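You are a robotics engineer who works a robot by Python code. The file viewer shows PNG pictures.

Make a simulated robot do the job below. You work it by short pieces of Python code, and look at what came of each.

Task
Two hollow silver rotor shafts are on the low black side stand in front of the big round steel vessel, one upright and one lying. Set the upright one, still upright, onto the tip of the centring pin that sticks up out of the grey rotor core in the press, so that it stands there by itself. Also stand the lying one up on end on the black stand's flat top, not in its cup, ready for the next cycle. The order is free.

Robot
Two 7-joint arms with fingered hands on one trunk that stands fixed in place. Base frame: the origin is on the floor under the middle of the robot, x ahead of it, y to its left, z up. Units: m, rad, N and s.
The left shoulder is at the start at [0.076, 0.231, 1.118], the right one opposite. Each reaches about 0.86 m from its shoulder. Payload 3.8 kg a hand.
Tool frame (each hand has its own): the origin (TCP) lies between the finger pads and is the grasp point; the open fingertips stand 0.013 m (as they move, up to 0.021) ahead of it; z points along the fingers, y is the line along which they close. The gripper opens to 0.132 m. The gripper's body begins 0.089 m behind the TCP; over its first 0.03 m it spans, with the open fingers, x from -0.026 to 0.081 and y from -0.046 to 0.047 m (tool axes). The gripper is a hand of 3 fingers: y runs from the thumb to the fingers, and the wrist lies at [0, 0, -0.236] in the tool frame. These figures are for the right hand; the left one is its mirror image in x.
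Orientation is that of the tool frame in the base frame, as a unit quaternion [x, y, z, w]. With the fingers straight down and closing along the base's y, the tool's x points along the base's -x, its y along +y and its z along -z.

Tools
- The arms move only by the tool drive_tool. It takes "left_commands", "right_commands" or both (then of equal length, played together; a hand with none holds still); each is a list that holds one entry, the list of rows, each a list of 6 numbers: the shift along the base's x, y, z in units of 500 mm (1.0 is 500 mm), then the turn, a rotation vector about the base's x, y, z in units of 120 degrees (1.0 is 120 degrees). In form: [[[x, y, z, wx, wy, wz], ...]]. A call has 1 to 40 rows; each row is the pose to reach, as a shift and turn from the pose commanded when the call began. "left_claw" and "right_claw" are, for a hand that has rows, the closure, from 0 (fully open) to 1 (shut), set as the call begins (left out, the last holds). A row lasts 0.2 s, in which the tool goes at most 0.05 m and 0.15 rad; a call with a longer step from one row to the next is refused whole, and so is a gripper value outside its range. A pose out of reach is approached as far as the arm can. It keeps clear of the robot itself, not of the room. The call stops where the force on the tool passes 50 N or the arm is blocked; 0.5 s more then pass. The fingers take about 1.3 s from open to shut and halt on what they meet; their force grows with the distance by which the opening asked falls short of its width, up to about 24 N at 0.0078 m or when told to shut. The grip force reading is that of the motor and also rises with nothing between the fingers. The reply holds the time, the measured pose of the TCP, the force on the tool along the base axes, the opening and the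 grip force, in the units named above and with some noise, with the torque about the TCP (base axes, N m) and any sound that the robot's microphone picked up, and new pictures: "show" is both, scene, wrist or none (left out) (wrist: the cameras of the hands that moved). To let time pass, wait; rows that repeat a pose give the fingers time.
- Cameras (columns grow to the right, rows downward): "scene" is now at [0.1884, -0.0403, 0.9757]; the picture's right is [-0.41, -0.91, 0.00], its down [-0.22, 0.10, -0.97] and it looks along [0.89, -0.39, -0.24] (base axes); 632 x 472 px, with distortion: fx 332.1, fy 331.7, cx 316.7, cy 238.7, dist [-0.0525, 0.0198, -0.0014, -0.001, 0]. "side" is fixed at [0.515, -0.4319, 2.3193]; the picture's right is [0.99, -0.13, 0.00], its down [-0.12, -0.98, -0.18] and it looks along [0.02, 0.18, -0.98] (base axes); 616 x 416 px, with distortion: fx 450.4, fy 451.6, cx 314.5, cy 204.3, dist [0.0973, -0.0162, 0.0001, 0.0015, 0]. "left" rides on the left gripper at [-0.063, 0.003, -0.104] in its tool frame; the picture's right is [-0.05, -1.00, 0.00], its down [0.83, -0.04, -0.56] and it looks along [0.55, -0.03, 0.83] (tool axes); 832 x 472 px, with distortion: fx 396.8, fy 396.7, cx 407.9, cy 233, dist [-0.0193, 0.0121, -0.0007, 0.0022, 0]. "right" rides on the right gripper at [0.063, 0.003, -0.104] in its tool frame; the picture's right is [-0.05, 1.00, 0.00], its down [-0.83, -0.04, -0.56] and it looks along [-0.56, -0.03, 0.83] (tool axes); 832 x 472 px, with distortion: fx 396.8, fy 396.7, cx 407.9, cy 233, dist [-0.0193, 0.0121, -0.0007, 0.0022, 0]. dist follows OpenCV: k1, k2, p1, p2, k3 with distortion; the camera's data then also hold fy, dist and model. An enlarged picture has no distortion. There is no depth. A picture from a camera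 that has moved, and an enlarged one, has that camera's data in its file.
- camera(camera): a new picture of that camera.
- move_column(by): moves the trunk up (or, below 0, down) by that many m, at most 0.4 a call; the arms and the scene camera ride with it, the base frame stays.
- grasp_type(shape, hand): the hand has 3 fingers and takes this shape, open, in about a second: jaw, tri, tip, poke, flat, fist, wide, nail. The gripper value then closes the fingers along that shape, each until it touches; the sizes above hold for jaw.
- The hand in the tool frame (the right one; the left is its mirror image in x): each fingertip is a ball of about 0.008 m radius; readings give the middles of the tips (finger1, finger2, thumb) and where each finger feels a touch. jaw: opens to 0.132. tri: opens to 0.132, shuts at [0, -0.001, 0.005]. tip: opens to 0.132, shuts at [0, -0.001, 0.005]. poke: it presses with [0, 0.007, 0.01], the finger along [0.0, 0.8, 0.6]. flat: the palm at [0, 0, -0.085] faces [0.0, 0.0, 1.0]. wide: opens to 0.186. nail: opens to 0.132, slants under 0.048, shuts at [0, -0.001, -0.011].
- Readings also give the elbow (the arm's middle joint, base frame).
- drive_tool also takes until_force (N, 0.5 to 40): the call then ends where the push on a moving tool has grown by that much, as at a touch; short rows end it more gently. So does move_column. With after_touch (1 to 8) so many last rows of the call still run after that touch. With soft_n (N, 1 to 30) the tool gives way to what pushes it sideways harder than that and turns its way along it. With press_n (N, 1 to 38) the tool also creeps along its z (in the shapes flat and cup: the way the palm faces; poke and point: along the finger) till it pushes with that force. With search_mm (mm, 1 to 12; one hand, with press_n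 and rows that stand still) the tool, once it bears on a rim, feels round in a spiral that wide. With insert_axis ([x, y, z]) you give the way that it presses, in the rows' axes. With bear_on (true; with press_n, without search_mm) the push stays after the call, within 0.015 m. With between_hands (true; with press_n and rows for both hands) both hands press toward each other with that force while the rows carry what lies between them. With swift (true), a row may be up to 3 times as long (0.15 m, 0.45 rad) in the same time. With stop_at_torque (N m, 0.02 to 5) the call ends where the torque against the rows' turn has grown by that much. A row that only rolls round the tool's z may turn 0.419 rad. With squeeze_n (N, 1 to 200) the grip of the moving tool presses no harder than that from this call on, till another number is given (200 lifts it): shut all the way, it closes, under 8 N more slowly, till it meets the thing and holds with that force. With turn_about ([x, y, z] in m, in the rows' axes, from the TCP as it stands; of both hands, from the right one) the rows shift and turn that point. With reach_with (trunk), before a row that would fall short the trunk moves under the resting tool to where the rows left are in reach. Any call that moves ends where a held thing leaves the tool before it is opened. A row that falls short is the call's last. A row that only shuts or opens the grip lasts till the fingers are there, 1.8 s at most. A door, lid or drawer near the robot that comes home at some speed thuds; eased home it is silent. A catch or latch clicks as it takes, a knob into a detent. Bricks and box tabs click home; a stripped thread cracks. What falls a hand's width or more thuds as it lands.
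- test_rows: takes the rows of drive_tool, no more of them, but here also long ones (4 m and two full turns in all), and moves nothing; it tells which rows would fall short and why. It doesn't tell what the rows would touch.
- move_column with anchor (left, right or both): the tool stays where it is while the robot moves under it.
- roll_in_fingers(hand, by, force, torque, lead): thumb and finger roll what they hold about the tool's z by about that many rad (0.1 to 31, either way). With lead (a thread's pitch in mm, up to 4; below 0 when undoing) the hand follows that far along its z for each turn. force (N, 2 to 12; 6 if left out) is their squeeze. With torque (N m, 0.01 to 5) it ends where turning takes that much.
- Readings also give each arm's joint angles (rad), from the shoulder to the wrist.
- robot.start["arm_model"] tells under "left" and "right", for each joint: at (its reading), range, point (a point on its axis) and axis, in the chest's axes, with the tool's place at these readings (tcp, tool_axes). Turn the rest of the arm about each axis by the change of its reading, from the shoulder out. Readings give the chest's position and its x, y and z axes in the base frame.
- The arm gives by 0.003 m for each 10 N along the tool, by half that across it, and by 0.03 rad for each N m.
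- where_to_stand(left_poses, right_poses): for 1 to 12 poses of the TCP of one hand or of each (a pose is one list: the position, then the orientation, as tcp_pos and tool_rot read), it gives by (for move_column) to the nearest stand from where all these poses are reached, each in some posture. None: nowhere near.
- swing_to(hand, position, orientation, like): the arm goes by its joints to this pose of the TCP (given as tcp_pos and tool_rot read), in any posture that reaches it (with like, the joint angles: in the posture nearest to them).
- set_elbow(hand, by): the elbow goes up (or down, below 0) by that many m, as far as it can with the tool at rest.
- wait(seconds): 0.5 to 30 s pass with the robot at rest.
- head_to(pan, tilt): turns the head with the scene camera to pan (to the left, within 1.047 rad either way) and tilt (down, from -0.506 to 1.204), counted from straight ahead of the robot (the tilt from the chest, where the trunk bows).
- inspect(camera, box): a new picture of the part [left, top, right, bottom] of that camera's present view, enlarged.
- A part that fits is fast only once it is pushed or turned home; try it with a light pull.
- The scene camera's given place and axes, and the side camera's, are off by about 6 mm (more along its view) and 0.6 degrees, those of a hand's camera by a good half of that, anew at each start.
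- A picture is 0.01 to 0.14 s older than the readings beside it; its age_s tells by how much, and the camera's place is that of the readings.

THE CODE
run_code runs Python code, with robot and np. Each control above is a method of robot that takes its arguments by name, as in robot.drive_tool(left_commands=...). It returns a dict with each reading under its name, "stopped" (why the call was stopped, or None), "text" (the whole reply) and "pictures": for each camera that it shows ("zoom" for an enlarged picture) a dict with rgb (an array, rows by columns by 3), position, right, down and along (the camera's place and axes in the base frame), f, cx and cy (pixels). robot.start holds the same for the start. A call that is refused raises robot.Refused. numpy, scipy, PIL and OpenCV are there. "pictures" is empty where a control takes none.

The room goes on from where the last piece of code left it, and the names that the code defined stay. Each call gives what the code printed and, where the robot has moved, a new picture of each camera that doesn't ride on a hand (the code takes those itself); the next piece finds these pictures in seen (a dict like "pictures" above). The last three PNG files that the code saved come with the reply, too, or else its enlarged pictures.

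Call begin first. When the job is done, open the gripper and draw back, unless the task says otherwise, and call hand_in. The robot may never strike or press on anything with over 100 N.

Request:
begin()

```text
The code runs in /workdir/runs/start0.
clock: 0.0
left_tcp_pos: [0.3012, -0.0424, 1.2673]
left_tool_rot: [-0.001, 1.0, 0.0, 0.001]
left_force: [0.5, -0.1, 0.0]
left_torque: [0.0, -0.01, 0.01]
left_gripper_width: 0.1316
left_grip_force: 0.1
left_shape: jaw
left_fingertips: [[-0.0122, 0.0745, 0.0054], [0.0112, 0.0736, 0.0053], [-0.0008, -0.0746, 0.004]]
left_joint angles: [2.78, 0.628, -1.122, 1.337, -0.789, 2.011, 0.049]
left_elbow: [0.2919, 0.2192, 1.3559]
right_tcp_pos: [0.3091, -0.4323, 1.2486]
right_tool_rot: [0.001, 1.0, 0.0, 0.0]
right_force: [-0.3, 0.4, 0.0]
right_torque: [0.0, 0.0, 0.05]
right_gripper_width: 0.1319
right_grip_force: 0.1
right_shape: jaw
right_fingertips: [[0.0122, 0.074, 0.005], [-0.0115, 0.0742, 0.0049], [0.0001, -0.0755, 0.0027]]
right_joint angles: [0.848, 2.508, -0.058, 1.461, -0.684, 2.009, 1.689]
right_elbow: [0.0461, -0.4454, 1.3392]
trunk travel left (down, up): [-0.395, 0.087]
chest position: [0.0369, -0.0004, 1.0957]
chest axes: [[0.9102, -0.0004, -0.4142], [0.0004, 1.0, 0.0], [0.4142, -0.0002, 0.9102]]
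head pan, tilt: [-0.417, 0.246]
at 0 s; pictures: scene, side
```

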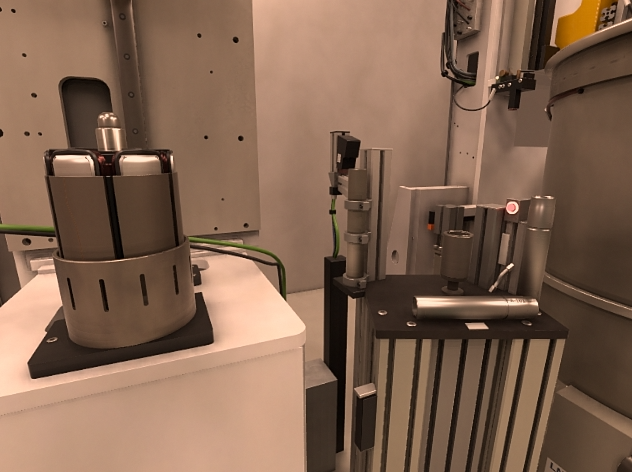

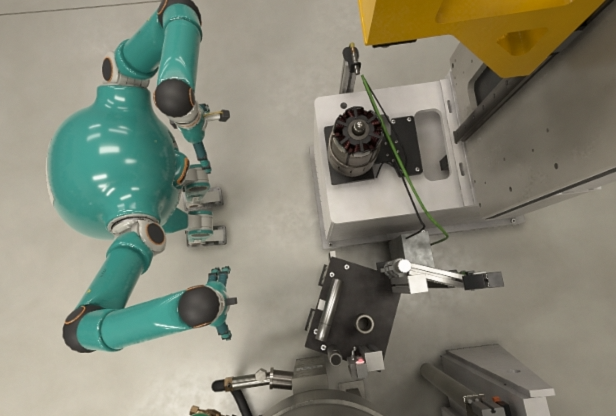

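```python
import json
from PIL import Image
s=robot.start
print(s.keys())
print(s['arm_model'])
for k,v in s['pictures'].items():
    print(k,{a:b for a,b in v.items() if a!='rgb'})
def save(p,name):
    Image.fromarray(np.asarray(p['rgb']).astype(np.uint8)).save(name)
z1=robot.inspect(camera='scene',box=[360,170,600,350]); save(z1['pictures']['zoom'],'z1.png')
z2=robot.inspect(camera='scene',box=[20,90,220,240]); save(z2['pictures']['zoom'],'z2.png')
z3=robot.inspect(camera='side',box=[280,240,440,390]); save(z3['pictures']['zoom'],'z3.png')
print({a:b for a,b in z1['pictures']['zoom'].items() if a!='rgb'}, z1['pictures']['zoom']['rgb'].shape)
```

```text
dict_keys(['stopped', 'text', 'clock', 'left_tcp_pos', 'left_tool_rot', 'left_force', 'left_torque', 'left_gripper_width', 'left_grip_force', 'left_shape', 'left_fingertips', 'left_joint angles', 'left_elbow', 'right_tcp_pos', 'right_tool_rot', 'right_force', 'right_torque', 'right_gripper_width', 'right_grip_force', 'right_shape', 'right_fingertips', 'right_joint angles', 'right_elbow', 'trunk travel left (down, up)', 'chest position', 'chest axes', 'head pan, tilt', 'pictures', 'arm_model'])
{'left': {'at': [2.78101, 0.62867, -1.1226, 1.3364, -0.78976, 2.00992, 0.04922], 'range': [[-1.15192, 2.96706], [-0.40143, 2.56563], [-2.56563, 2.56563], [0.03491, 2.51327], [-2.86234, 2.86234], [-2.00713, 2.00713], [-3.00197, 3.00197]], 'point': [[0.02, 0.1739, 0.0], [0.0272, 0.2312, 0.0377], [0.0595, 0.2358, 0.1288], [0.1259, 0.2185, 0.3458], [0.1169, 0.1402, 0.4069], [0.073, -0.0427, 0.4815], [0.0958, -0.0428, 0.4314]], 'axis': [[0.0, -0.9553, -0.2955], [-0.9357, -0.1043, 0.3371], [-0.3339, -0.0467, -0.9414], [0.8927, -0.3365, -0.2999], [0.2169, 0.904, -0.3685], [0.909, -0.0495, 0.4138], [-0.4143, 0.0001, 0.9102]], 'slides':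 [False, False, False, False, False, False, False], 'tcp': [0.1709, -0.0428, 0.2664], 'tool_axes': [[-0.9102, 0.0004, -0.4143], [0.0004, 1.0, 0.0001], [0.4143, -0.0001, -0.9102]]}, 'right': {'at': [0.84806, 2.50839, -0.05725, 1.46119, -0.68504, 2.00922, 1.69018], 'range': [[-1.15192, 2.96706], [-0.40143, 2.56563], [-2.56563, 2.56563], [0.03491, 2.51327], [-2.86234, 2.86234], [-2.00713, 2.00713], [-3.00197, 3.00197]], 'point': [[0.02, -0.1739, 0.0], [0.0353, -0.2409, 0.0066], [-0.0079, -0.3039, 0.0659], [-0.0881, -0.4455, 0.225], [-0.0423, -0.455, 0.3131], [0.0876, -0.4333, 0.4668], [0.1104, -0.4333, 0.4167]], 'axis': [[0.0, -0.9553, 0.2955], [-0.6615, -0.2216, -0.7165], [-0.4464, -0.6513, 0.6136], [-0.5638, 0.7373, 0.3723], [0.6419, 0.1074, 0.7592], [-0.1078, 0.993, -0.0494], [0.4149, -0.0002, -0.9099]], 'slides': [False, False, False, False, False, False, False], 'tcp': [0.1856, -0.4333, 0.2517], 'tool_axes': [[-0.9099, 0.0006, -0.4149], [0.0006, 1.0, 0.0], [0.4149, -0.0002, -0.9099]]}}
scene {'position': array([ 0.1884, -0.0403,  0.9757]), 'right': array([-0.4056, -0.914 ,  0.    ]), 'down': array([-0.222 ,  0.0985, -0.9701]), 'along': array([ 0.8867, -0.3935, -0.2429]), 'f': 332.1, 'cx': 316.7, 'cy': 238.7, 'fy': 331.7, 'dist': array([-0.0525,  0.0198, -0.0014, -0.001 ,  0.    ]), 'model': 'radial', 'age_s': 0.04}
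right {'position': array([ 0.244 , -0.4319,  1.3518]), 'right': array([ 0.0519,  0.9987, -0.001 ]), 'down': array([ 0.83  , -0.0426,  0.5562]), 'along': array([ 0.5554, -0.0297, -0.8311]), 'f': 396.8, 'cx': 407.9, 'cy': 233.0, 'fy': 396.7, 'dist': array([-0.0193,  0.0121, -0.0007,  0.0022,  0.    ]), 'model': 'radial', 'age_s': 0.051}
left {'position': array([ 0.3652, -0.0402,  1.3699]), 'right': array([ 5.110e-02, -9.987e-01,  1.000e-04]), 'down': array([-0.8303, -0.0424,  0.5557]), 'along': array([-0.555 , -0.0285, -0.8314]), 'f': 396.8, 'cx': 407.9, 'cy': 233.0, 'fy': 396.7, 'dist': array([-0.0193,  0.0121, -0.0007,  0.0022,  0.    ]), 'model': 'radial', 'age_s': 0.031}
side {'position': array([ 0.515 , -0.4319,  2.3193]), 'right': array([ 0.992 , -0.1264,  0.    ]), 'down': array([-0.1243, -0.9757, -0.1806]), 'along': array([ 0.0228,  0.1792, -0.9835]), 'f': 450.4, 'cx': 314.5, 'cy': 204.3, 'fy': 451.6, 'dist': array([ 0.0973, -0.0162,  0.0001,  0.0015,  0.    ]), 'model': 'radial', 'age_s': 0.067}
{'position': array([ 0.1884, -0.0403,  0.9757]), 'right': array([-0.4056, -0.914 ,  0.    ]), 'down': array([-0.222 ,  0.0985, -0.9701]), 'along': array([ 0.8867, -0.3935, -0.2429]), 'f': 838.8, 'cx': -109.6, 'cy': 179.0, 'age_s': 0.04} (472, 632, 3)
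at 0 s; pictures: z1.png, z2.png, z3.png
```

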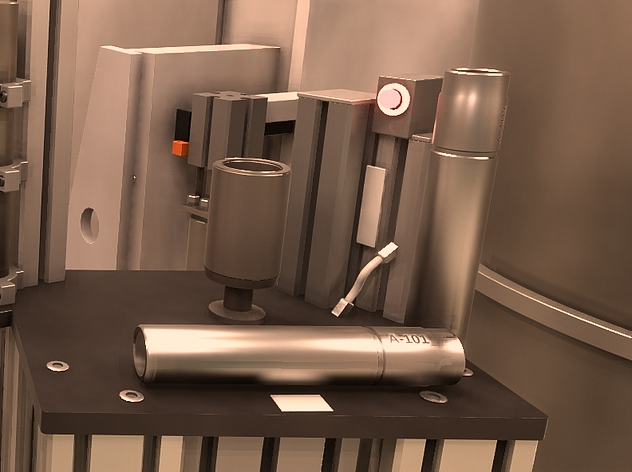

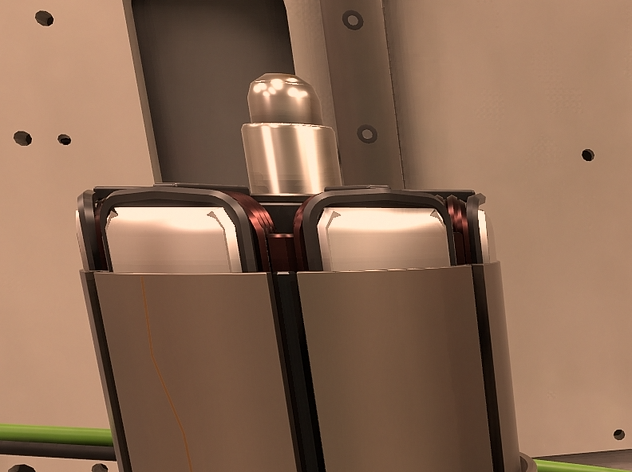

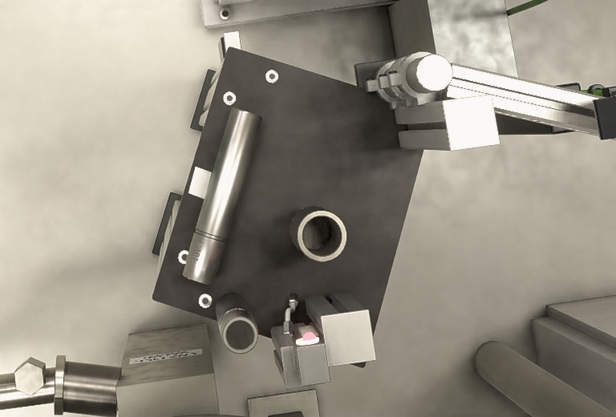

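```python
import cv2
from scipy.spatial.transform import Rotation as R
def ray(p,u,v):
    f=p['f'];fy=p.get('fy',f)
    if 'dist' in p and p['dist'] is not None:
        K=np.array([[f,0,p['cx']],[0,fy,p['cy']],[0,0,1.]])
        x,y=cv2.undistortPoints(np.array([[[u,v]]],float),K,np.array(p['dist'],float))[0,0]
    else:
        x,y=(u-p['cx'])/f,(v-p['cy'])/fy
    d=x*np.array(p['right'])+y*np.array(p['down'])+np.array(p['along'])
    return np.array(p['position'],float),d/np.linalg.norm(d)
def proj(p,X):
    X=np.atleast_2d(X)-np.array(p['position'])
    c=np.stack([X@np.array(p['right']),X@np.array(p['down']),X@np.array(p['along'])],1)
    f=p['f'];fy=p.get('fy',f)
    K=np.array([[f,0,p['cx']],[0,fy,p['cy']],[0,0,1.]])
    d=np.array(p['dist'],float) if 'dist' in p else np.zeros(5)
    return cv2.projectPoints(c,np.zeros(3),np.zeros(3),K,d)[0][:,0]
def tri(*rays):
    A=np.zeros((3,3));b=np.zeros(3)
    for o,d in rays:
        M=np.eye(3)-np.outer(d,d);A+=M;b+=M@o
    X=np.linalg.solve(A,b)
    return X,[float(np.linalg.norm(np.cross(X-o,d))) for o,d in rays]
def onz(p,u,v,z):
    o,d=ray(p,u,v);return o+d*(z-o[2])/d[2]
np.set_printoptions(precision=4,suppress=True)
Z1=z1['pictures']['zoom'];Z2=z2['pictures']['zoom'];Z3=z3['pictures']['zoom']
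print('upright top',tri(ray(Z1,476,72),ray(Z3,240,335)))
print('cup top',tri(ray(Z1,251,165),ray(Z3,322,236)))
print('screw1',tri(ray(Z1,57,366),ray(Z3,272,76)))
print('screw2',tri(ray(Z1,131,396),ray(Z3,230,98)))
print('screw3',tri(ray(Z1,432,397),ray(Z3,183,257)))
print('corner',tri(ray(Z1,547,417),ray(Z3,153,298)))
print('corner',tri(ray(Z1,42,413),ray(Z3,229,47)))
z4=robot.inspect(camera='side',box=[310,90,410,190]); Z4=z4['pictures']['zoom'];save(Z4,'z4.png')
save(s['pictures']['right'],'r.png');save(s['pictures']['left'],'l.png')
```

```text
upright top (array([ 0.5527, -0.6458,  0.9068]), [0.0018012122020344612, 0.0018012122020345652])
cup top (array([ 0.6612, -0.5632,  0.8256]), [0.0017215385922183394, 0.0017215385922182119])
screw1 (array([ 0.6396, -0.3729,  0.7009]), [0.00223739763458336, 0.0022373976345834304])
screw2 (array([ 0.584 , -0.3932,  0.7004]), [0.0024645318705901194, 0.002464531870590071])
screw3 (array([ 0.5023, -0.577 ,  0.6995]), [0.0032984013982794522, 0.0032984013982792944])
corner (array([ 0.4586, -0.6214,  0.6977]), [0.0017850999691695567, 0.001785099969169559])
corner (array([ 0.5916, -0.3292,  0.6986]), [0.0032004377471756755, 0.0032004377471756525])
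at 0 s; pictures: z4.png, r.png, l.png
```

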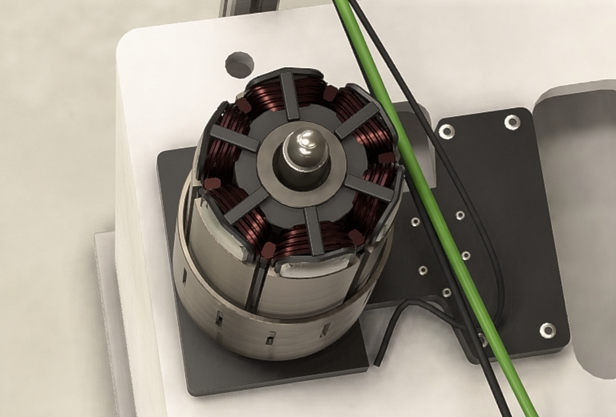

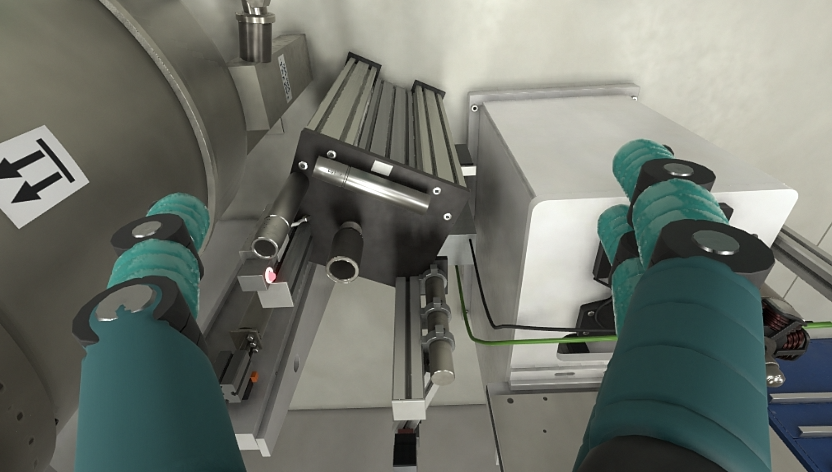

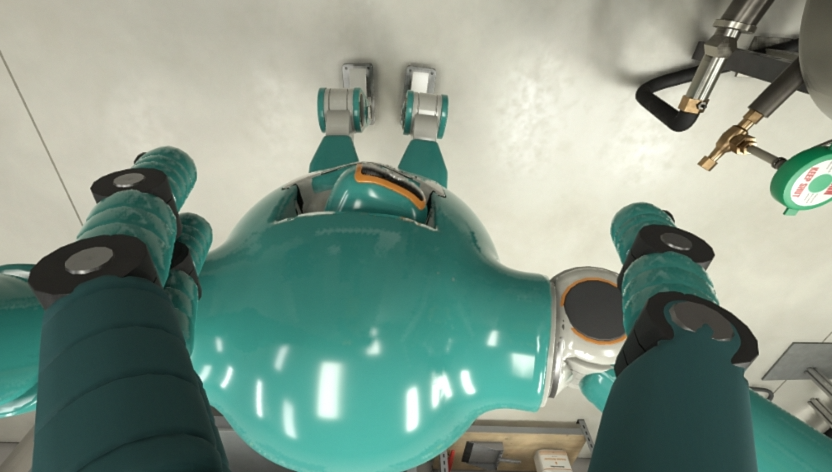

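```python
print('pin tip',tri(ray(Z2,279,73),ray(Z4,308,140)))
P=s['pictures']
print('pin tip r',proj(P['right'],[0.66,-0.03,1.03]))
a=robot.inspect(camera='right',box=[230,130,470,300]);A=a['pictures']['zoom'];save(A,'a.png')
b=robot.inspect(camera='scene',box=[80,100,140,160]);B=b['pictures']['zoom'];save(B,'b.png')
h=robot.head_to(pan=0.0,tilt=-0.35);H=h['pictures']['scene'];save(H,'h.png')
print({a:b for a,b in H.items() if a!='rgb'})
```

```text
pin tip (array([0.7107, 0.0265, 1.0333]), [0.0009910564510434581, 0.0009910564510434742])
pin tip r [[752.3743 353.8696]]
{'position': array([ 0.1937, -0.0001,  0.9998]), 'right': array([-0.0002, -1.    ,  0.    ]), 'down': array([ 0.0014,  0.    , -1.    ]), 'along': array([ 1.    , -0.0002,  0.0014]), 'f': 332.1, 'cx': 316.7, 'cy': 238.7, 'fy': 331.7, 'dist': array([-0.0525,  0.0198, -0.0014, -0.001 ,  0.    ]), 'model': 'radial', 'age_s': 0.026}
at 1 s; pictures: scene, side, a.png, b.png, h.png
```

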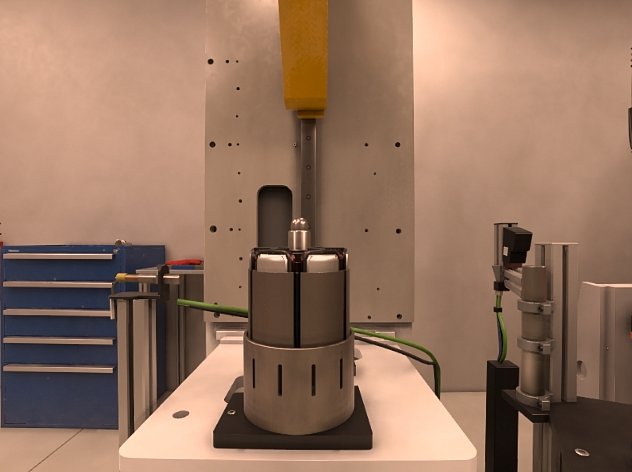

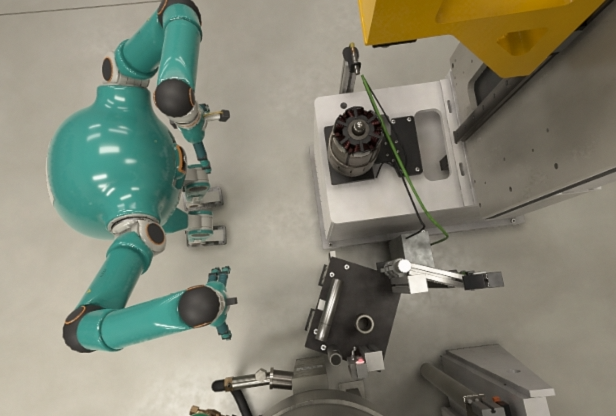

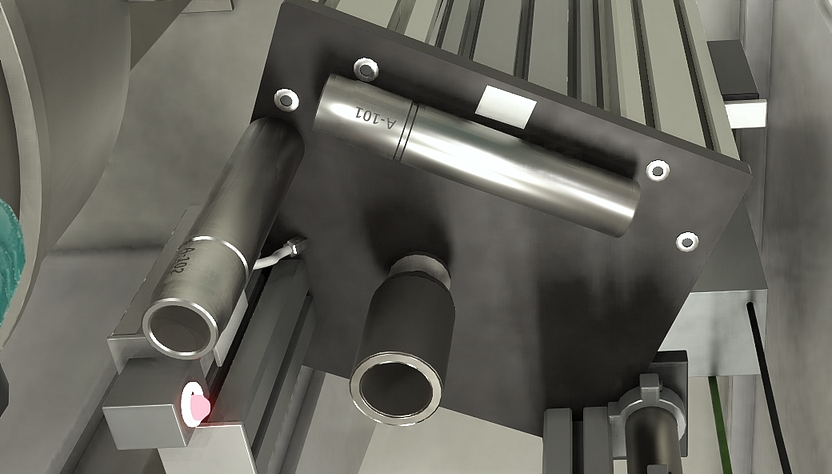

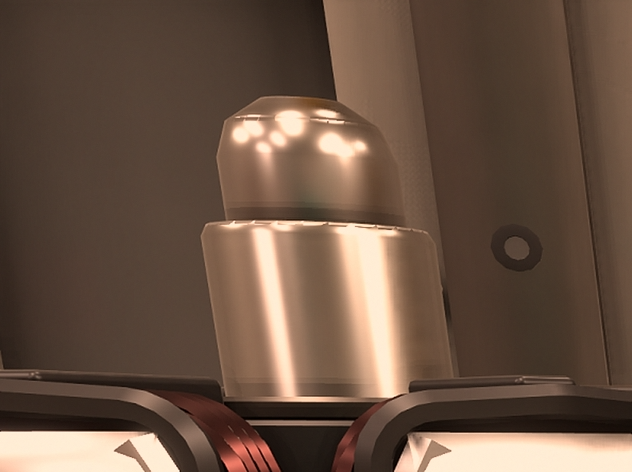

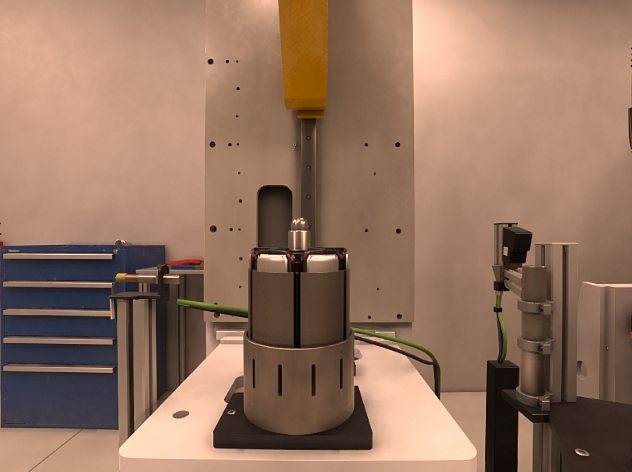

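```python
c=robot.inspect(camera='scene',box=[270,205,330,265]);C=c['pictures']['zoom'];save(C,'c.png')
print({a:b for a,b in C.items() if a!='rgb'})
h=robot.head_to(pan=0.0,tilt=-0.5);H2=h['pictures']['scene'];save(H2,'h.png')
print('upright top',tri(ray(Z1,476,72),ray(Z3,240,335),ray(A,180,328)))
print('cup top',tri(ray(Z1,251,165),ray(Z3,322,236),ray(A,396,388)))
print('screw1',tri(ray(Z1,57,366),ray(Z3,272,76),ray(A,687,241)))
print('screw2',tri(ray(Z1,131,396),ray(Z3,230,98),ray(A,657,170)))
print('screw3',tri(ray(Z1,432,397),ray(Z3,183,257),ray(A,365,68)))
print(A['f'],Z3['f'],Z1['f'],B['f'])
d=robot.inspect(camera='side',box=[200,280,420,416]);D=d['pictures']['zoom'];save(D,'d.png')
```

```text
{'position': array([ 0.1937, -0.0001,  0.9998]), 'right': array([-0.0002, -1.    ,  0.    ]), 'down': array([ 0.0014,  0.    , -1.    ]), 'along': array([ 1.    , -0.0002,  0.0014]), 'f': 2608.8, 'cx': 447.5, 'cy': 265.1, 'age_s': 0.026}
upright top (array([ 0.5535, -0.6464,  0.9077]), [0.0018090912050227827, 0.0023513545263375126, 0.0017320668003968543])
cup top (array([ 0.6622, -0.5644,  0.8263]), [0.002072434224037533, 0.002283535521433262, 0.0021657929056824866])
screw1 (array([ 0.6418, -0.375 ,  0.7008]), [0.0028557738743903677, 0.0035622299899708853, 0.0038329527369434695])
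screw2 (array([ 0.5859, -0.3953,  0.7002]), [0.0028543722766562235, 0.0036646886728956976, 0.0035469920272768354])
screw3 (array([ 0.504 , -0.5785,  0.7001]), [0.003095394274108088, 0.0044916387271431366, 0.0034375467016678415])
1098.3 1277.8 838.8 2520.7
at 2 s; pictures: scene, side, c.png, h.png, d.png
```

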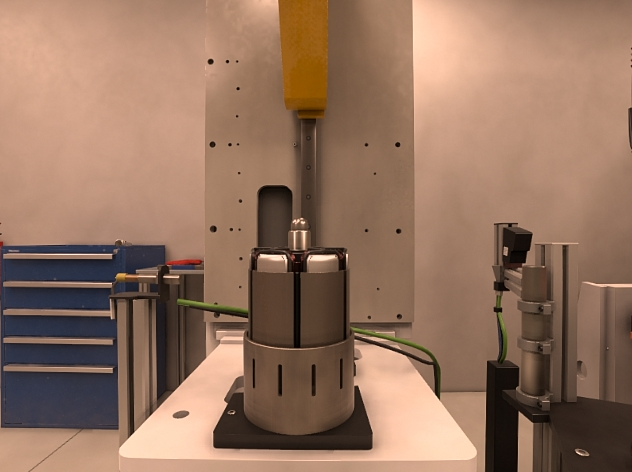

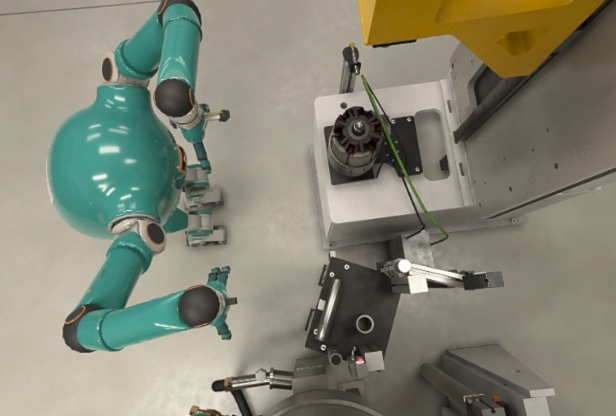

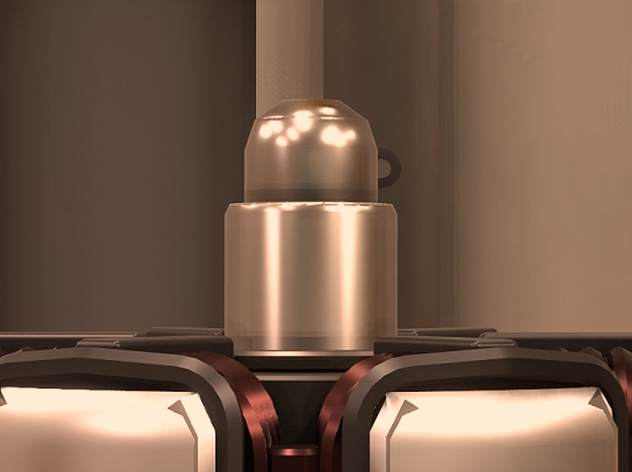

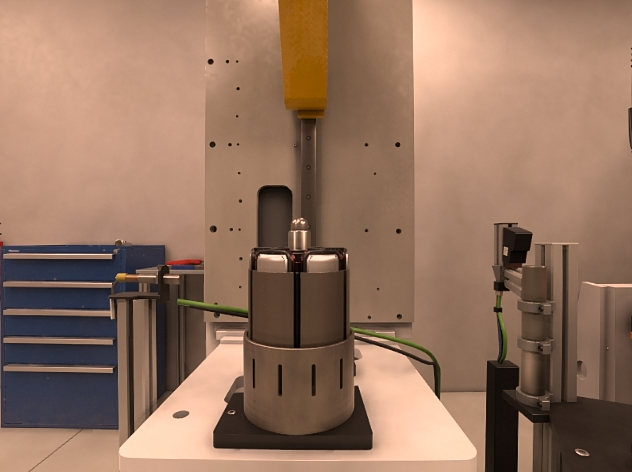

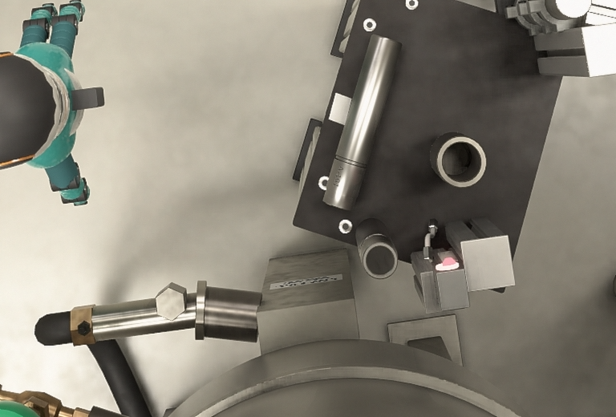

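```python
last=robot.wait(seconds=0.5)
def pose(hand,r=None):
    r=r or last
    return np.array(r[hand+'_tcp_pos'],float),R.from_quat(r[hand+'_tool_rot'])
def Rzx(z,x):
    z=np.array(z,float);z/=np.linalg.norm(z);x=np.array(x,float);x-=z*(x@z);x/=np.linalg.norm(x)
    return R.from_matrix(np.stack([x,np.cross(z,x),z],1))
def side(yaw,pitch=0,up=1):
    a=np.radians(yaw);p=np.radians(pitch)
    return Rzx([np.cos(a)*np.cos(p),np.sin(a)*np.cos(p),-np.sin(p)],[0,0,up])
def mkrows(p0,r0,wps,step=0.03,astep=0.1):
    rows=[];pc,rc=p0,r0
    for p,r in wps:
        p=np.array(p,float) if p is not None else pc
        r=r if r is not None else rc
        dv=(r*rc.inv()).as_rotvec()
        n=max(1,int(np.ceil(max(np.linalg.norm(p-pc)/step,np.linalg.norm(dv)/astep))))
        for i in range(1,n+1):
            t=i/n
            pp=pc+(p-pc)*t;rr=R.from_rotvec(dv*t)*rc
            rows.append(list((pp-p0)/0.5)+list((rr*r0.inv()).as_rotvec()/np.radians(120)))
        pc,rc=p,r
    return [[float(x) for x in row] for row in rows]
def rep(r,hand='right'):
    print('stopped',r.get('stopped'),'| t',r['clock'])
    for k in ['tcp_pos','tool_rot','force','torque','gripper_width','grip_force','joint angles','elbow']:
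        print('  ',k,r.get(hand+'_'+k),end=';')
    print()
def lp(p,r): return [float(x) for x in list(p)+list(r.as_quat())]
for yaw in (-10,-25,-40):
  for pitch in (0,20):
    print(yaw,pitch,robot.where_to_stand(right_poses=[lp([0.5535,-0.6464,0.85],side(yaw,pitch)),lp([0.711,0.027,1.16],side(20,pitch))])['text'])
# vessel
S=P['side'];Rr=P['right'];SC=P['scene']
for uv in [(290,396),(330,390),(370,397)]:
    print([onz(S,*uv,z) for z in (0.8,1.0,1.2)])
print(ray(SC,548,70),ray(SC,548,150),ray(SC,545,280))
```

```text
-10 0 by: 0.0
-10 20 by: 0.0
-25 0 by: 0.0
-25 20 by: 0.0
-40 0 by: 0.0
-40 20 by: 0.0
[array([ 0.3967, -0.7495,  0.8   ]), array([ 0.4123, -0.7077,  1.    ]), array([ 0.4279, -0.6659,  1.2   ])]
[array([ 0.5234, -0.7483,  0.8   ]), array([ 0.5223, -0.7066,  1.    ]), array([ 0.5212, -0.665 ,  1.2   ])]
[array([ 0.6448, -0.7831,  0.8   ]), array([ 0.6277, -0.7369,  1.    ]), array([ 0.6106, -0.6907,  1.2   ])]
(array([ 0.1884, -0.0403,  0.9757]), array([ 0.5319, -0.8234,  0.1975])) (array([ 0.1884, -0.0403,  0.9757]), array([ 0.5222, -0.8526,  0.0177])) (array([ 0.1884, -0.0403,  0.9757]), array([ 0.4654, -0.8332, -0.2986]))
at 3 s; pictures: scene, side
```

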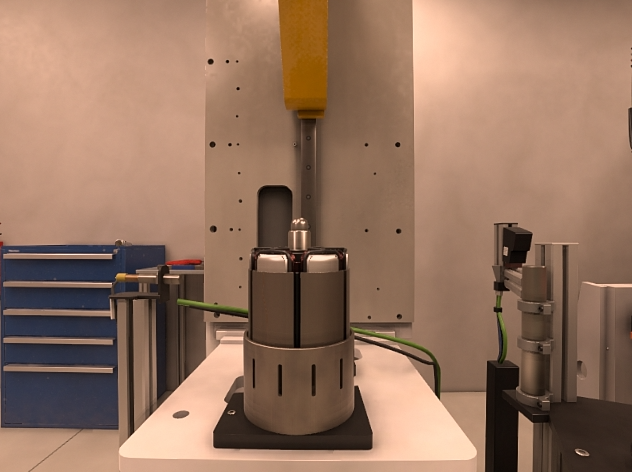

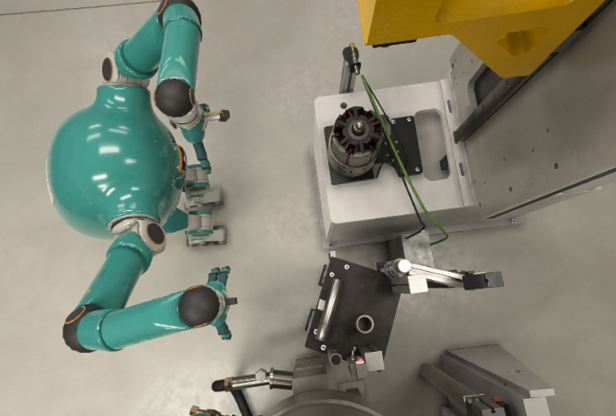

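```python
h=robot.head_to(pan=-1.0,tilt=0.25);H3=h['pictures']['scene'];last=h
print({a:b for a,b in H3.items() if a!='rgb'})
e=robot.inspect(camera='scene',box=[200,160,380,340]);E=e['pictures']['zoom'];save(E,'e.png')
```

```text
{'position': array([ 0.167 , -0.071 ,  0.9753]), 'right': array([-0.7164, -0.6977,  0.    ]), 'down': array([-0.1716,  0.1761, -0.9693]), 'along': array([ 0.6763, -0.6944, -0.2459]), 'f': 332.1, 'cx': 316.7, 'cy': 238.7, 'fy': 331.7, 'dist': array([-0.0525,  0.0198, -0.0014, -0.001 ,  0.    ]), 'model': 'radial', 'age_s': 0.047}
at 4 s; pictures: scene, side, e.png
```

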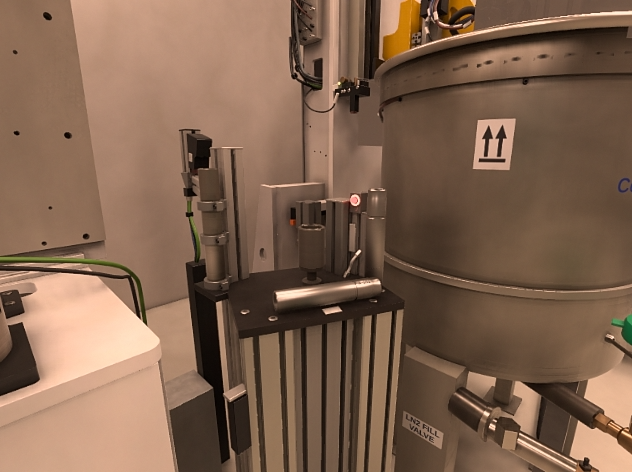

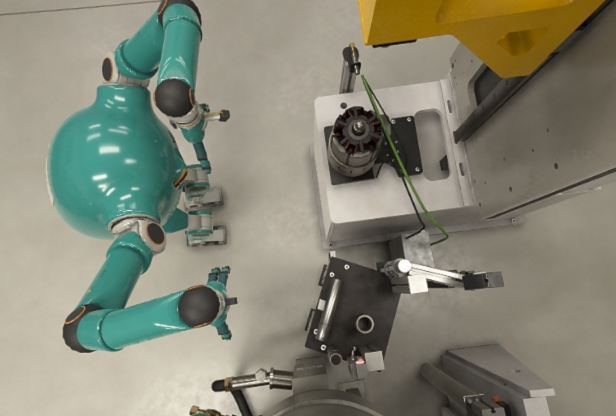

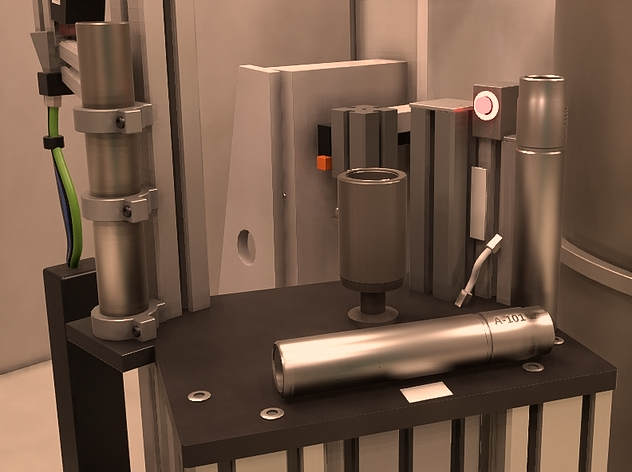

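```python
from scipy.optimize import least_squares
pts=[(D,(170,410)),(D,(260,359)),(D,(360,340)),(D,(460,351)),(D,(560,405)),(H3,(378,71)),(H3,(420,48)),(H3,(480,31)),(H3,(600,15)),(SC,(546,66)),(SC,(590,38)),(SC,(628,23))]
def res(q):
    return [np.linalg.norm(onz(p,*uv,q[2])[:2]-q[:2])-q[3] for p,uv in pts]
o=least_squares(res,[0.5,-1.0,1.2,0.3]);print(o.x,o.fun)
print('sensor top corners')
for uv in [(280,352),(325,346),(329,381),(285,387)]: print(onz(Z3,*uv,0.895))
print(tri(ray(Z1,392,99),ray(Z3,307,337),ray(A,196,405),ray(E,484,104)))
print('post top',tri(ray(Z1,337,95),ray(Z3,347,337),ray(E,440,104)))
# lying shaft ends
for nm,a_,z_ in [('plain',(633,208),(247,112)),('label',(322,100),(198,281))]:
    print(nm,onz(A,*a_,0.718),onz(Z3,*z_,0.718))
print('upright top',tri(ray(Z1,476,72),ray(Z3,240,335),ray(A,180,328),ray(E,542,78)))
print('upright base',onz(A,277,140,0.70))
```

```text
[ 0.4343 -1.0045  1.1681  0.3355] [-0.0246 -0.005   0.0099  0.0218  0.0236 -0.0198 -0.0074  0.007   0.0135
 -0.0126 -0.005  -0.0013]
sensor top corners
[ 0.5913 -0.6711  0.895 ]
[ 0.6397 -0.6711  0.895 ]
[ 0.6388 -0.7067  0.895 ]
[ 0.5916 -0.7068  0.895 ]
(array([ 0.6253, -0.6636,  0.8782]), [0.0011798550216345364, 0.0023853877274321953, 0.0034758921655068512, 0.0009911026183926051])
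post top (array([ 0.6715, -0.6644,  0.8734]), [0.002318630259713814, 0.006304482505697966, 0.004037377715449341])
plain [ 0.6068 -0.4149  0.718 ] [ 0.6001 -0.4151  0.718 ]
label [ 0.5195 -0.6067  0.718 ] [ 0.5141 -0.6072  0.718 ]
upright top (array([ 0.5541, -0.6463,  0.9069]), [0.0009208758398844379, 0.0029794880816585104, 0.0019115642308359941, 0.0017447068903218782])
upright base [ 0.554  -0.6463  0.7   ]
at 4 s; pictures: none, as the robot has not moved
```

```python
AM=s['arm_model']
def fk(hand,q,r=None):
    r=r or last
    m=AM[hand];T=np.eye(4);pts=[]
    for i in range(7):
        a=np.array(m['axis'][i]);a/=np.linalg.norm(a);p=np.array(m['point'][i])
        pts.append((T@np.r_[p,1])[:3])
        Rm=R.from_rotvec(a*(q[i]-m['at'][i])).as_matrix()
        Ti=np.eye(4);Ti[:3,:3]=Rm;Ti[:3,3]=p-Rm@p
        T=T@Ti
    tcp=(T@np.r_[m['tcp'],1])[:3];ax=T[:3,:3]@np.array(m['tool_axes']).T
    Cx=np.array(r['chest axes']).T;c=np.array(r['chest position'])
    return c+Cx@tcp,R.from_matrix(Cx@ax),np.array([c+Cx@p for p in pts])
print(fk('right',last['right_joint angles']))
SH=np.array([0.554,-0.6463,0.85])
Rg=side(-45);zg=Rg.apply([0,0,1])
p0,r0=pose('right')
rows=mkrows(p0,r0,[([0.36,-0.45,1.05],side(-45,50)),(SH-zg*0.14+[0,0,0.03],Rg)])
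print(len(rows));print(robot.test_rows(right_commands=[rows])['text'])
```

```text
(array([ 0.3101, -0.4337,  1.2477]), Rotation.from_matrix(array([[-1.    ,  0.0015,  0.0004],
                            [ 0.0015,  1.    ,  0.0013],
                            [-0.0004,  0.0013, -1.    ]])), array([[ 0.0551, -0.1743,  1.0874],
       [ 0.0718, -0.2413,  1.0871],
       [ 0.057 , -0.3043,  1.1589],
       [ 0.05  , -0.446 ,  1.3369],
       [ 0.1282, -0.4556,  1.3981],
       [ 0.3101, -0.434 ,  1.4841],
       [ 0.3101, -0.4339,  1.4291]]))
34
right hand would fall short: row 26, 27, 28, 29, 30, 31, 32, 33, 34 (row 26: joint 2, 4 at its end (1 is at the shoulder); short by 0.024 m and 0.105 rad; another posture of the arm reaches the last pose; with reach_with the robot looks for a place from which the rows are in reach)
right fingertips at the last pose, as now bent (base frame): [[0.405, -0.604, 0.891], [0.405, -0.604, 0.867], [0.51, -0.498, 0.879]]
at 4 s; pictures: scene, side
```

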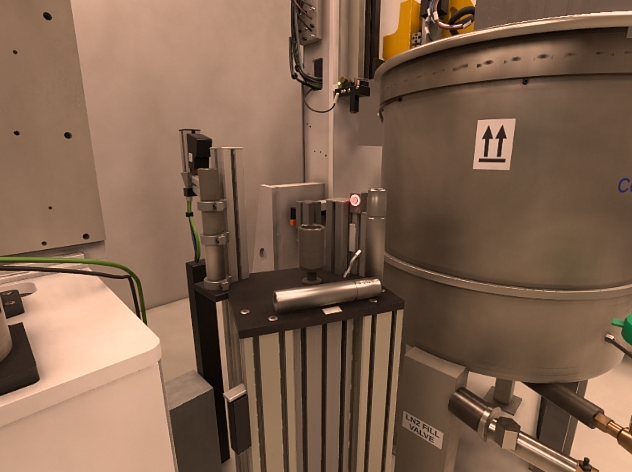

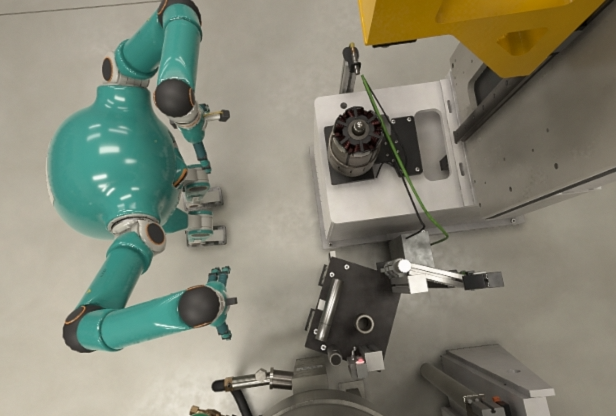

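```python
def ik(hand,p,r,q0,w=0.0,rd=None):
    lo,hi=np.array(AM[hand]['range']).T
    q0=np.clip(q0,lo+1e-3,hi-1e-3)
    def f(q):
        pp,rr,_=fk(hand,q,rd)
        return np.r_[(pp-p)*10,(rr*r.inv()).as_rotvec()*2,w*(q-q0)]
    o=least_squares(f,q0,bounds=(lo,hi),max_nfev=60)
    return o.x,np.linalg.norm(o.fun[:6])
def postures(hand,p,r,n=25,seed=0):
    rng=np.random.default_rng(seed);lo,hi=np.array(AM[hand]['range']).T;out=[]
    for i in range(n):
        q,e=ik(hand,np.array(p),r,lo+(hi-lo)*rng.random(7))
        if e<0.01:
            out.append((np.min(np.minimum(q-lo,hi-q)),q,fk(hand,q)[2][3]))
    out.sort(key=lambda t:-t[0]);return out
import time;t=time.time()
for nm,p,r in [('grasp',SH,Rg),('standoff',SH-zg*0.12,Rg),('pin',[0.711,0.027,1.16],side(20))]:
    print(nm)
    for m,q,el in postures('right',p,r)[:8]: print('  ',round(m,2),q.round(2),el.round(2))
print(time.time()-t)
```

```text
grasp
   0.67 [ 1.02  1.55 -1.36  1.67 -0.35 -1.34 -2.31] [ 0.19 -0.54  1.07]
   0.64 [ 1.17  1.55 -1.56  1.67 -0.32 -1.36 -2.25] [ 0.2  -0.54  1.08]
   0.53 [ 0.49  0.38  0.57  1.65 -0.68 -0.5   2.47] [ 0.12 -0.36  0.79]
   0.48 [ 0.37  0.65  0.29  1.65  2.38  0.71 -0.24] [ 0.09 -0.44  0.83]
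   0.41 [ 0.91  0.01  1.21  1.67  0.35 -0.35  0.82] [ 0.22 -0.23  0.8 ]
   0.41 [ 1.44  0.01  1.92  1.67  0.78 -0.7  -0.19] [ 0.34 -0.19  0.9 ]
   0.35 [ 0.34  1.14 -0.21  1.64  2.51  1.06  0.29] [ 0.1  -0.53  0.94]
   0.32 [ 0.43  1.31 -0.45  1.65 -0.55 -1.17 -2.68] [ 0.13 -0.54  0.98]
standoff
   0.46 [ 0.11  0.6   0.17  2.05  2.3   0.96 -0.2 ] [ 0.01 -0.43  0.83]
   0.43 [ 0.32  0.03  0.6   2.06 -0.63 -0.5   2.21] [ 0.05 -0.26  0.76]
   0.38 [ 0.19  0.29  0.38  2.06 -0.81 -0.71  2.63] [ 0.02 -0.34  0.78]
   0.36 [ 0.3   1.41 -0.58  2.06 -0.57 -1.56 -2.64] [ 0.1  -0.55  1.01]
   0.35 [ 0.21  1.31 -0.41  2.06  2.52  1.49  0.4 ] [ 0.08 -0.55  0.98]
   0.28 [ 0.97  1.59 -1.44  2.09 -0.4  -1.73 -2.33] [ 0.18 -0.55  1.07]
   0.27 [ 1.03  1.59 -1.52  2.09 -0.39 -1.73 -2.31] [ 0.18 -0.55  1.08]
   0.23 [ 1.69 -0.14  2.34  2.07  0.87 -1.06 -0.35] [ 0.35 -0.12  0.96]
pin
   0.49 [ 1.41  0.09 -0.13  1.7  -0.04 -1.05  1.84] [ 0.35 -0.18  0.93]
   0.43 [ 1.4   0.03 -0.08  1.7  -0.06 -1.05  1.77] [ 0.34 -0.16  0.92]
   0.4 [ 1.65  0.64 -0.75  1.72  0.1  -1.03  2.6 ] [ 0.39 -0.31  1.03]
   0.21 [ 1.76  0.74 -0.93  1.72  0.13 -1.01  2.79] [ 0.39 -0.32  1.08]
   0.15 [ 2.27  0.88 -1.66  1.73  0.16 -0.93 -2.85] [ 0.37 -0.32  1.22]
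   0.06 [ 1.87  0.8  -1.09  1.73  0.14 -1.    2.94] [ 0.39 -0.33  1.11]
   0.03 [ 1.46 -0.37  0.34  1.71 -0.15 -1.01  1.27] [ 0.29 -0.05  0.93]
8.589696645736694
at 4 s; pictures: none, as the robot has not moved
```

```python
def simswing(hand,q0,q1,n=10):
    for t in np.linspace(0,1,n+1):
        q=np.array(q0)*(1-t)+np.array(q1)*t
        p,r,pts=fk(hand,q);print(round(t,1),'tcp',p.round(2),'wrist',pts[5].round(2),'elbow',pts[3].round(2))
pI=np.array([0.50,-0.40,1.08]);rI=side(-20)
qI,e=ik('right',pI,rI,np.array([0.6,0.4,0.3,2.0,-0.5,-0.8,2.4]),w=0.02);print(qI,e)
simswing('right',last['right_joint angles'],qI)
for m,q,el in postures('right',pI,rI,n=15)[:8]: print('  ',round(m,2),q.round(2),el.round(2))
pL=np.array([0.55,0.30,1.2]);rL=side(-55,0,up=-1)
for m,q,el in postures('left',pL,rL,n=15)[:8]: print('  L',round(m,2),q.round(2),el.round(2))
```

```text
[ 0.2315  1.4485  0.2375  2.5133 -0.0254 -1.306   3.002 ] 0.1845751944032023
0.0 tcp [ 0.31 -0.43  1.25] wrist [ 0.31 -0.43  1.48] elbow [ 0.05 -0.45  1.34]
0.1 tcp [ 0.39 -0.39  1.2 ] wrist [ 0.35 -0.43  1.43] elbow [ 0.07 -0.47  1.32]
0.2 tcp [ 0.45 -0.34  1.17] wrist [ 0.37 -0.43  1.38] elbow [ 0.09 -0.49  1.3 ]
0.3 tcp [ 0.49 -0.28  1.16] wrist [ 0.39 -0.42  1.32] elbow [ 0.11 -0.51  1.27]
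0.4 tcp [ 0.53 -0.25  1.16] wrist [ 0.4  -0.41  1.27] elbow [ 0.12 -0.52  1.24]
0.5 tcp [ 0.55 -0.23  1.17] wrist [ 0.39 -0.4   1.22] elbow [ 0.13 -0.53  1.21]
0.6 tcp [ 0.57 -0.23  1.18] wrist [ 0.38 -0.38  1.18] elbow [ 0.13 -0.55  1.18]
0.7 tcp [ 0.58 -0.26  1.18] wrist [ 0.37 -0.37  1.15] elbow [ 0.13 -0.55  1.14]
0.8 tcp [ 0.57 -0.31  1.16] wrist [ 0.35 -0.36  1.12] elbow [ 0.13 -0.56  1.11]
0.9 tcp [ 0.55 -0.36  1.13] wrist [ 0.32 -0.34  1.1 ] elbow [ 0.12 -0.56  1.07]
1.0 tcp [ 0.52 -0.41  1.08] wrist [ 0.29 -0.33  1.08] elbow [ 0.1  -0.56  1.04]
   0.0 [-1.08  1.88  1.29  2.51 -0.08 -1.41 -2.78] [ 0.11 -0.55  1.18]
   0.0 [-1.08  1.88  1.29  2.51 -0.08 -1.41 -2.78] [ 0.11 -0.55  1.18]
  L 0.76 [ 0.72  1.32  0.36  1.75 -0.87  0.89 -2.23] [0.18 0.54 1.02]
  L 0.76 [ 0.74  1.29  0.38  1.76 -0.91  0.92 -2.2 ] [0.18 0.53 1.01]
  L 0.75 [ 0.92  1.03  0.51  1.77 -1.23  1.19 -2.03] [0.23 0.49 0.96]
  L 0.47 [ 1.12  0.75  0.69  1.78  1.64 -1.54  1.19] [0.3  0.42 0.94]
  L 0.47 [ 0.68  1.4   0.33  1.75  2.39 -0.83  0.83] [0.17 0.55 1.04]
  L 0.43 [ 0.58  2.13 -0.29  1.74 -2.43 -0.81 -0.28] [0.12 0.52 1.25]
  L 0.32 [ 0.7   2.07 -0.35  1.75 -2.54 -0.77 -0.21] [0.12 0.53 1.23]
  L 0.17 [ 1.32  0.55  0.87  1.79 -1.72  1.84 -1.97] [0.34 0.35 0.95]
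at 4 s; pictures: none, as the robot has not moved
```

```python
pI=np.array([0.58,-0.38,1.05]);rI=side(-15)
ps=postures('right',pI,rI,n=25)
for m,q,el in ps[:12]: print('  ',round(m,2),q.round(2),el.round(2))
qI,e=ik('right',pI,rI,np.array([0.6,0.3,0.1,2.2,-0.2,-1.0,2.1]),w=0.05);print(qI,e)
simswing('right',last['right_joint angles'],qI)
```

```text
0.15 [ 1.05 -0.22  0.81  2.37  0.09 -1.16  1.  ] [ 0.25 -0.14  0.83]
   0.13 [ 1.58  1.76 -1.41  2.38 -0.17 -1.3  -2.76] [ 0.18 -0.54  1.16]
   0.13 [ 1.71  1.76 -1.56  2.38 -0.18 -1.3  -2.73] [ 0.18 -0.54  1.17]
   0.06 [ 0.58  1.33 -0.14  2.34 -0.12 -1.22  2.94] [ 0.16 -0.54  1.  ]
   0.02 [ 0.59  1.36 -0.16  2.34 -0.13 -1.22  2.98] [ 0.16 -0.54  1.01]
   0.0 [-0.19  2.56  0.1   2.29 -0.05 -1.33 -2.06] [ 0.22 -0.42  1.3 ]
   0.0 [ 0.79  1.62 -0.49  2.35 -0.13 -1.26 -3.  ] [ 0.17 -0.55  1.09]
[ 0.6423  0.5213  0.2695  2.3437 -0.0532 -1.1367  2.0078] 0.0009377354427418338
0.0 tcp [ 0.31 -0.43  1.25] wrist [ 0.31 -0.43  1.48] elbow [ 0.05 -0.45  1.34]
0.1 tcp [ 0.39 -0.39  1.2 ] wrist [ 0.35 -0.45  1.42] elbow [ 0.08 -0.49  1.3 ]
0.2 tcp [ 0.45 -0.33  1.18] wrist [ 0.38 -0.46  1.36] elbow [ 0.11 -0.52  1.25]
0.3 tcp [ 0.5  -0.28  1.18] wrist [ 0.4  -0.46  1.3 ] elbow [ 0.13 -0.54  1.2 ]
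0.4 tcp [ 0.53 -0.24  1.21] wrist [ 0.41 -0.45  1.24] elbow [ 0.15 -0.55  1.14]
0.5 tcp [ 0.55 -0.24  1.24] wrist [ 0.42 -0.43  1.19] elbow [ 0.17 -0.55  1.08]
0.6 tcp [ 0.57 -0.26  1.25] wrist [ 0.41 -0.41  1.15] elbow [ 0.18 -0.54  1.01]
0.7 tcp [ 0.59 -0.3   1.24] wrist [ 0.41 -0.38  1.12] elbow [ 0.19 -0.51  0.96]
0.8 tcp [ 0.6  -0.34  1.2 ] wrist [ 0.39 -0.36  1.09] elbow [ 0.19 -0.48  0.9 ]
0.9 tcp [ 0.6  -0.37  1.14] wrist [ 0.37 -0.34  1.07] elbow [ 0.19 -0.44  0.85]
1.0 tcp [ 0.58 -0.38  1.05] wrist [ 0.35 -0.32  1.05] elbow [ 0.18 -0.39  0.82]
at 4 s; pictures: none, as the robot has not moved
```

```python
last=robot.swing_to(hand='right',position=[float(x) for x in pI],orientation=[float(x) for x in rI.as_quat()],like=[float(x) for x in qI]);print(last['text'])
c=robot.camera(camera='right');save(c['pictures']['right'],'r.png')
```

```text
clock: 12.6
left_tcp_pos: [0.301, -0.0424, 1.2676]
left_tool_rot: [-0.001, 1.0, 0.0, 0.001]
left_force: [0.7, 0.2, 0.2]
left_torque: [0.0, -0.02, 0.04]
left_gripper_width: 0.1316
left_grip_force: 0.1
left_shape: jaw
left_fingertips: [[-0.0122, 0.0745, 0.0054], [0.0112, 0.0736, 0.0053], [-0.0008, -0.0746, 0.004]]
left_joint angles: [2.782, 0.628, -1.122, 1.333, -0.791, 2.011, 0.049]
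left_elbow: [0.2919, 0.2192, 1.3559]
right_tcp_pos: [0.579, -0.3795, 1.0502]
right_tool_rot: [0.702, -0.094, 0.7, 0.092]
right_force: [0.4, -0.4, -0.1]
right_torque: [-0.01, 0.02, 0.01]
right_gripper_width: 0.132
right_grip_force: 0.0
right_shape: jaw
right_fingertips: [[0.0122, 0.074, 0.005], [-0.0115, 0.0742, 0.0049], [0.0001, -0.0755, 0.0027]]
right_joint angles: [2.044, -0.408, 1.932, 2.375, 0.197, -1.297, 0.021]
right_elbow: [0.3199, -0.0233, 1.0493]
trunk travel left (down, up): [-0.395, 0.087]
chest position: [0.0369, -0.0004, 1.0954]
chest axes: [[0.9099, 0.0, -0.4148], [0.0, 1.0, 0.0], [0.4148, 0.0, 0.9099]]
head pan, tilt: [-0.799, 0.248]
at 13 s; pictures: scene, side, r.png
```

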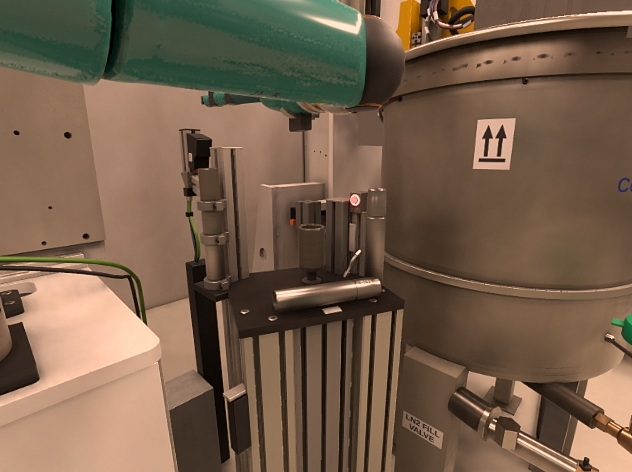

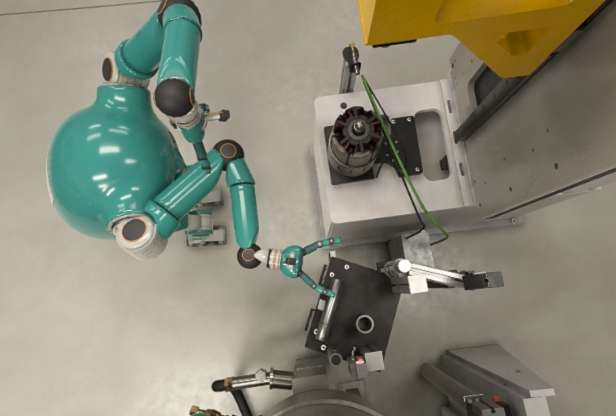

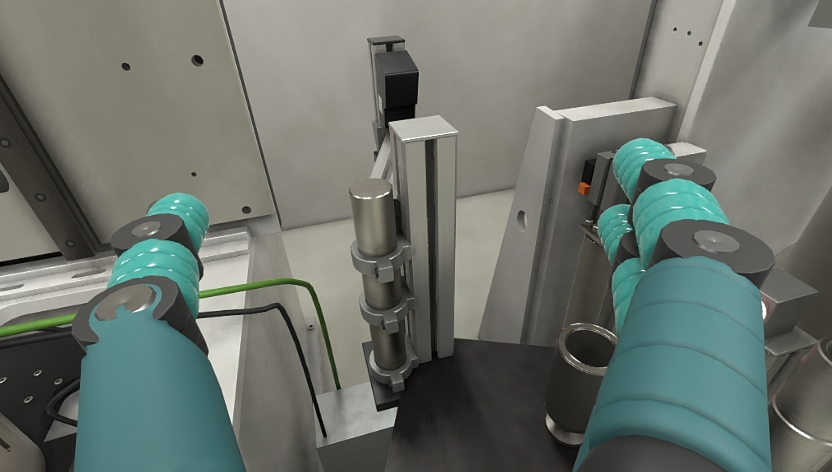

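```python
last=robot.set_elbow(hand='right',by=-0.25);rep(last)
p0,r0=pose('right')
rows=mkrows(p0,r0,[([0.52,-0.50,0.96],side(-35)),(SH-zg*0.12+[0,0,0.02],Rg)])
print(len(rows));print(robot.test_rows(right_commands=[rows])['text'])
```

```text
stopped None | t 13.1
   tcp_pos [0.5792, -0.3796, 1.0498];   tool_rot [0.702, -0.093, 0.7, 0.092];   force [0.4, 1.0, 0.3];   torque [-0.04, 0.0, 0.01];   gripper_width 0.132;   grip_force 0.2;   joint angles [2.044, -0.408, 1.932, 2.374, 0.197, -1.297, 0.023];   elbow [0.3199, -0.0233, 1.0493];
11
every row is in reach
right fingertips at the last pose, as now bent (base frame): [[0.421, -0.618, 0.882], [0.421, -0.618, 0.858], [0.526, -0.512, 0.87]]
at 13 s; pictures: scene, side
```

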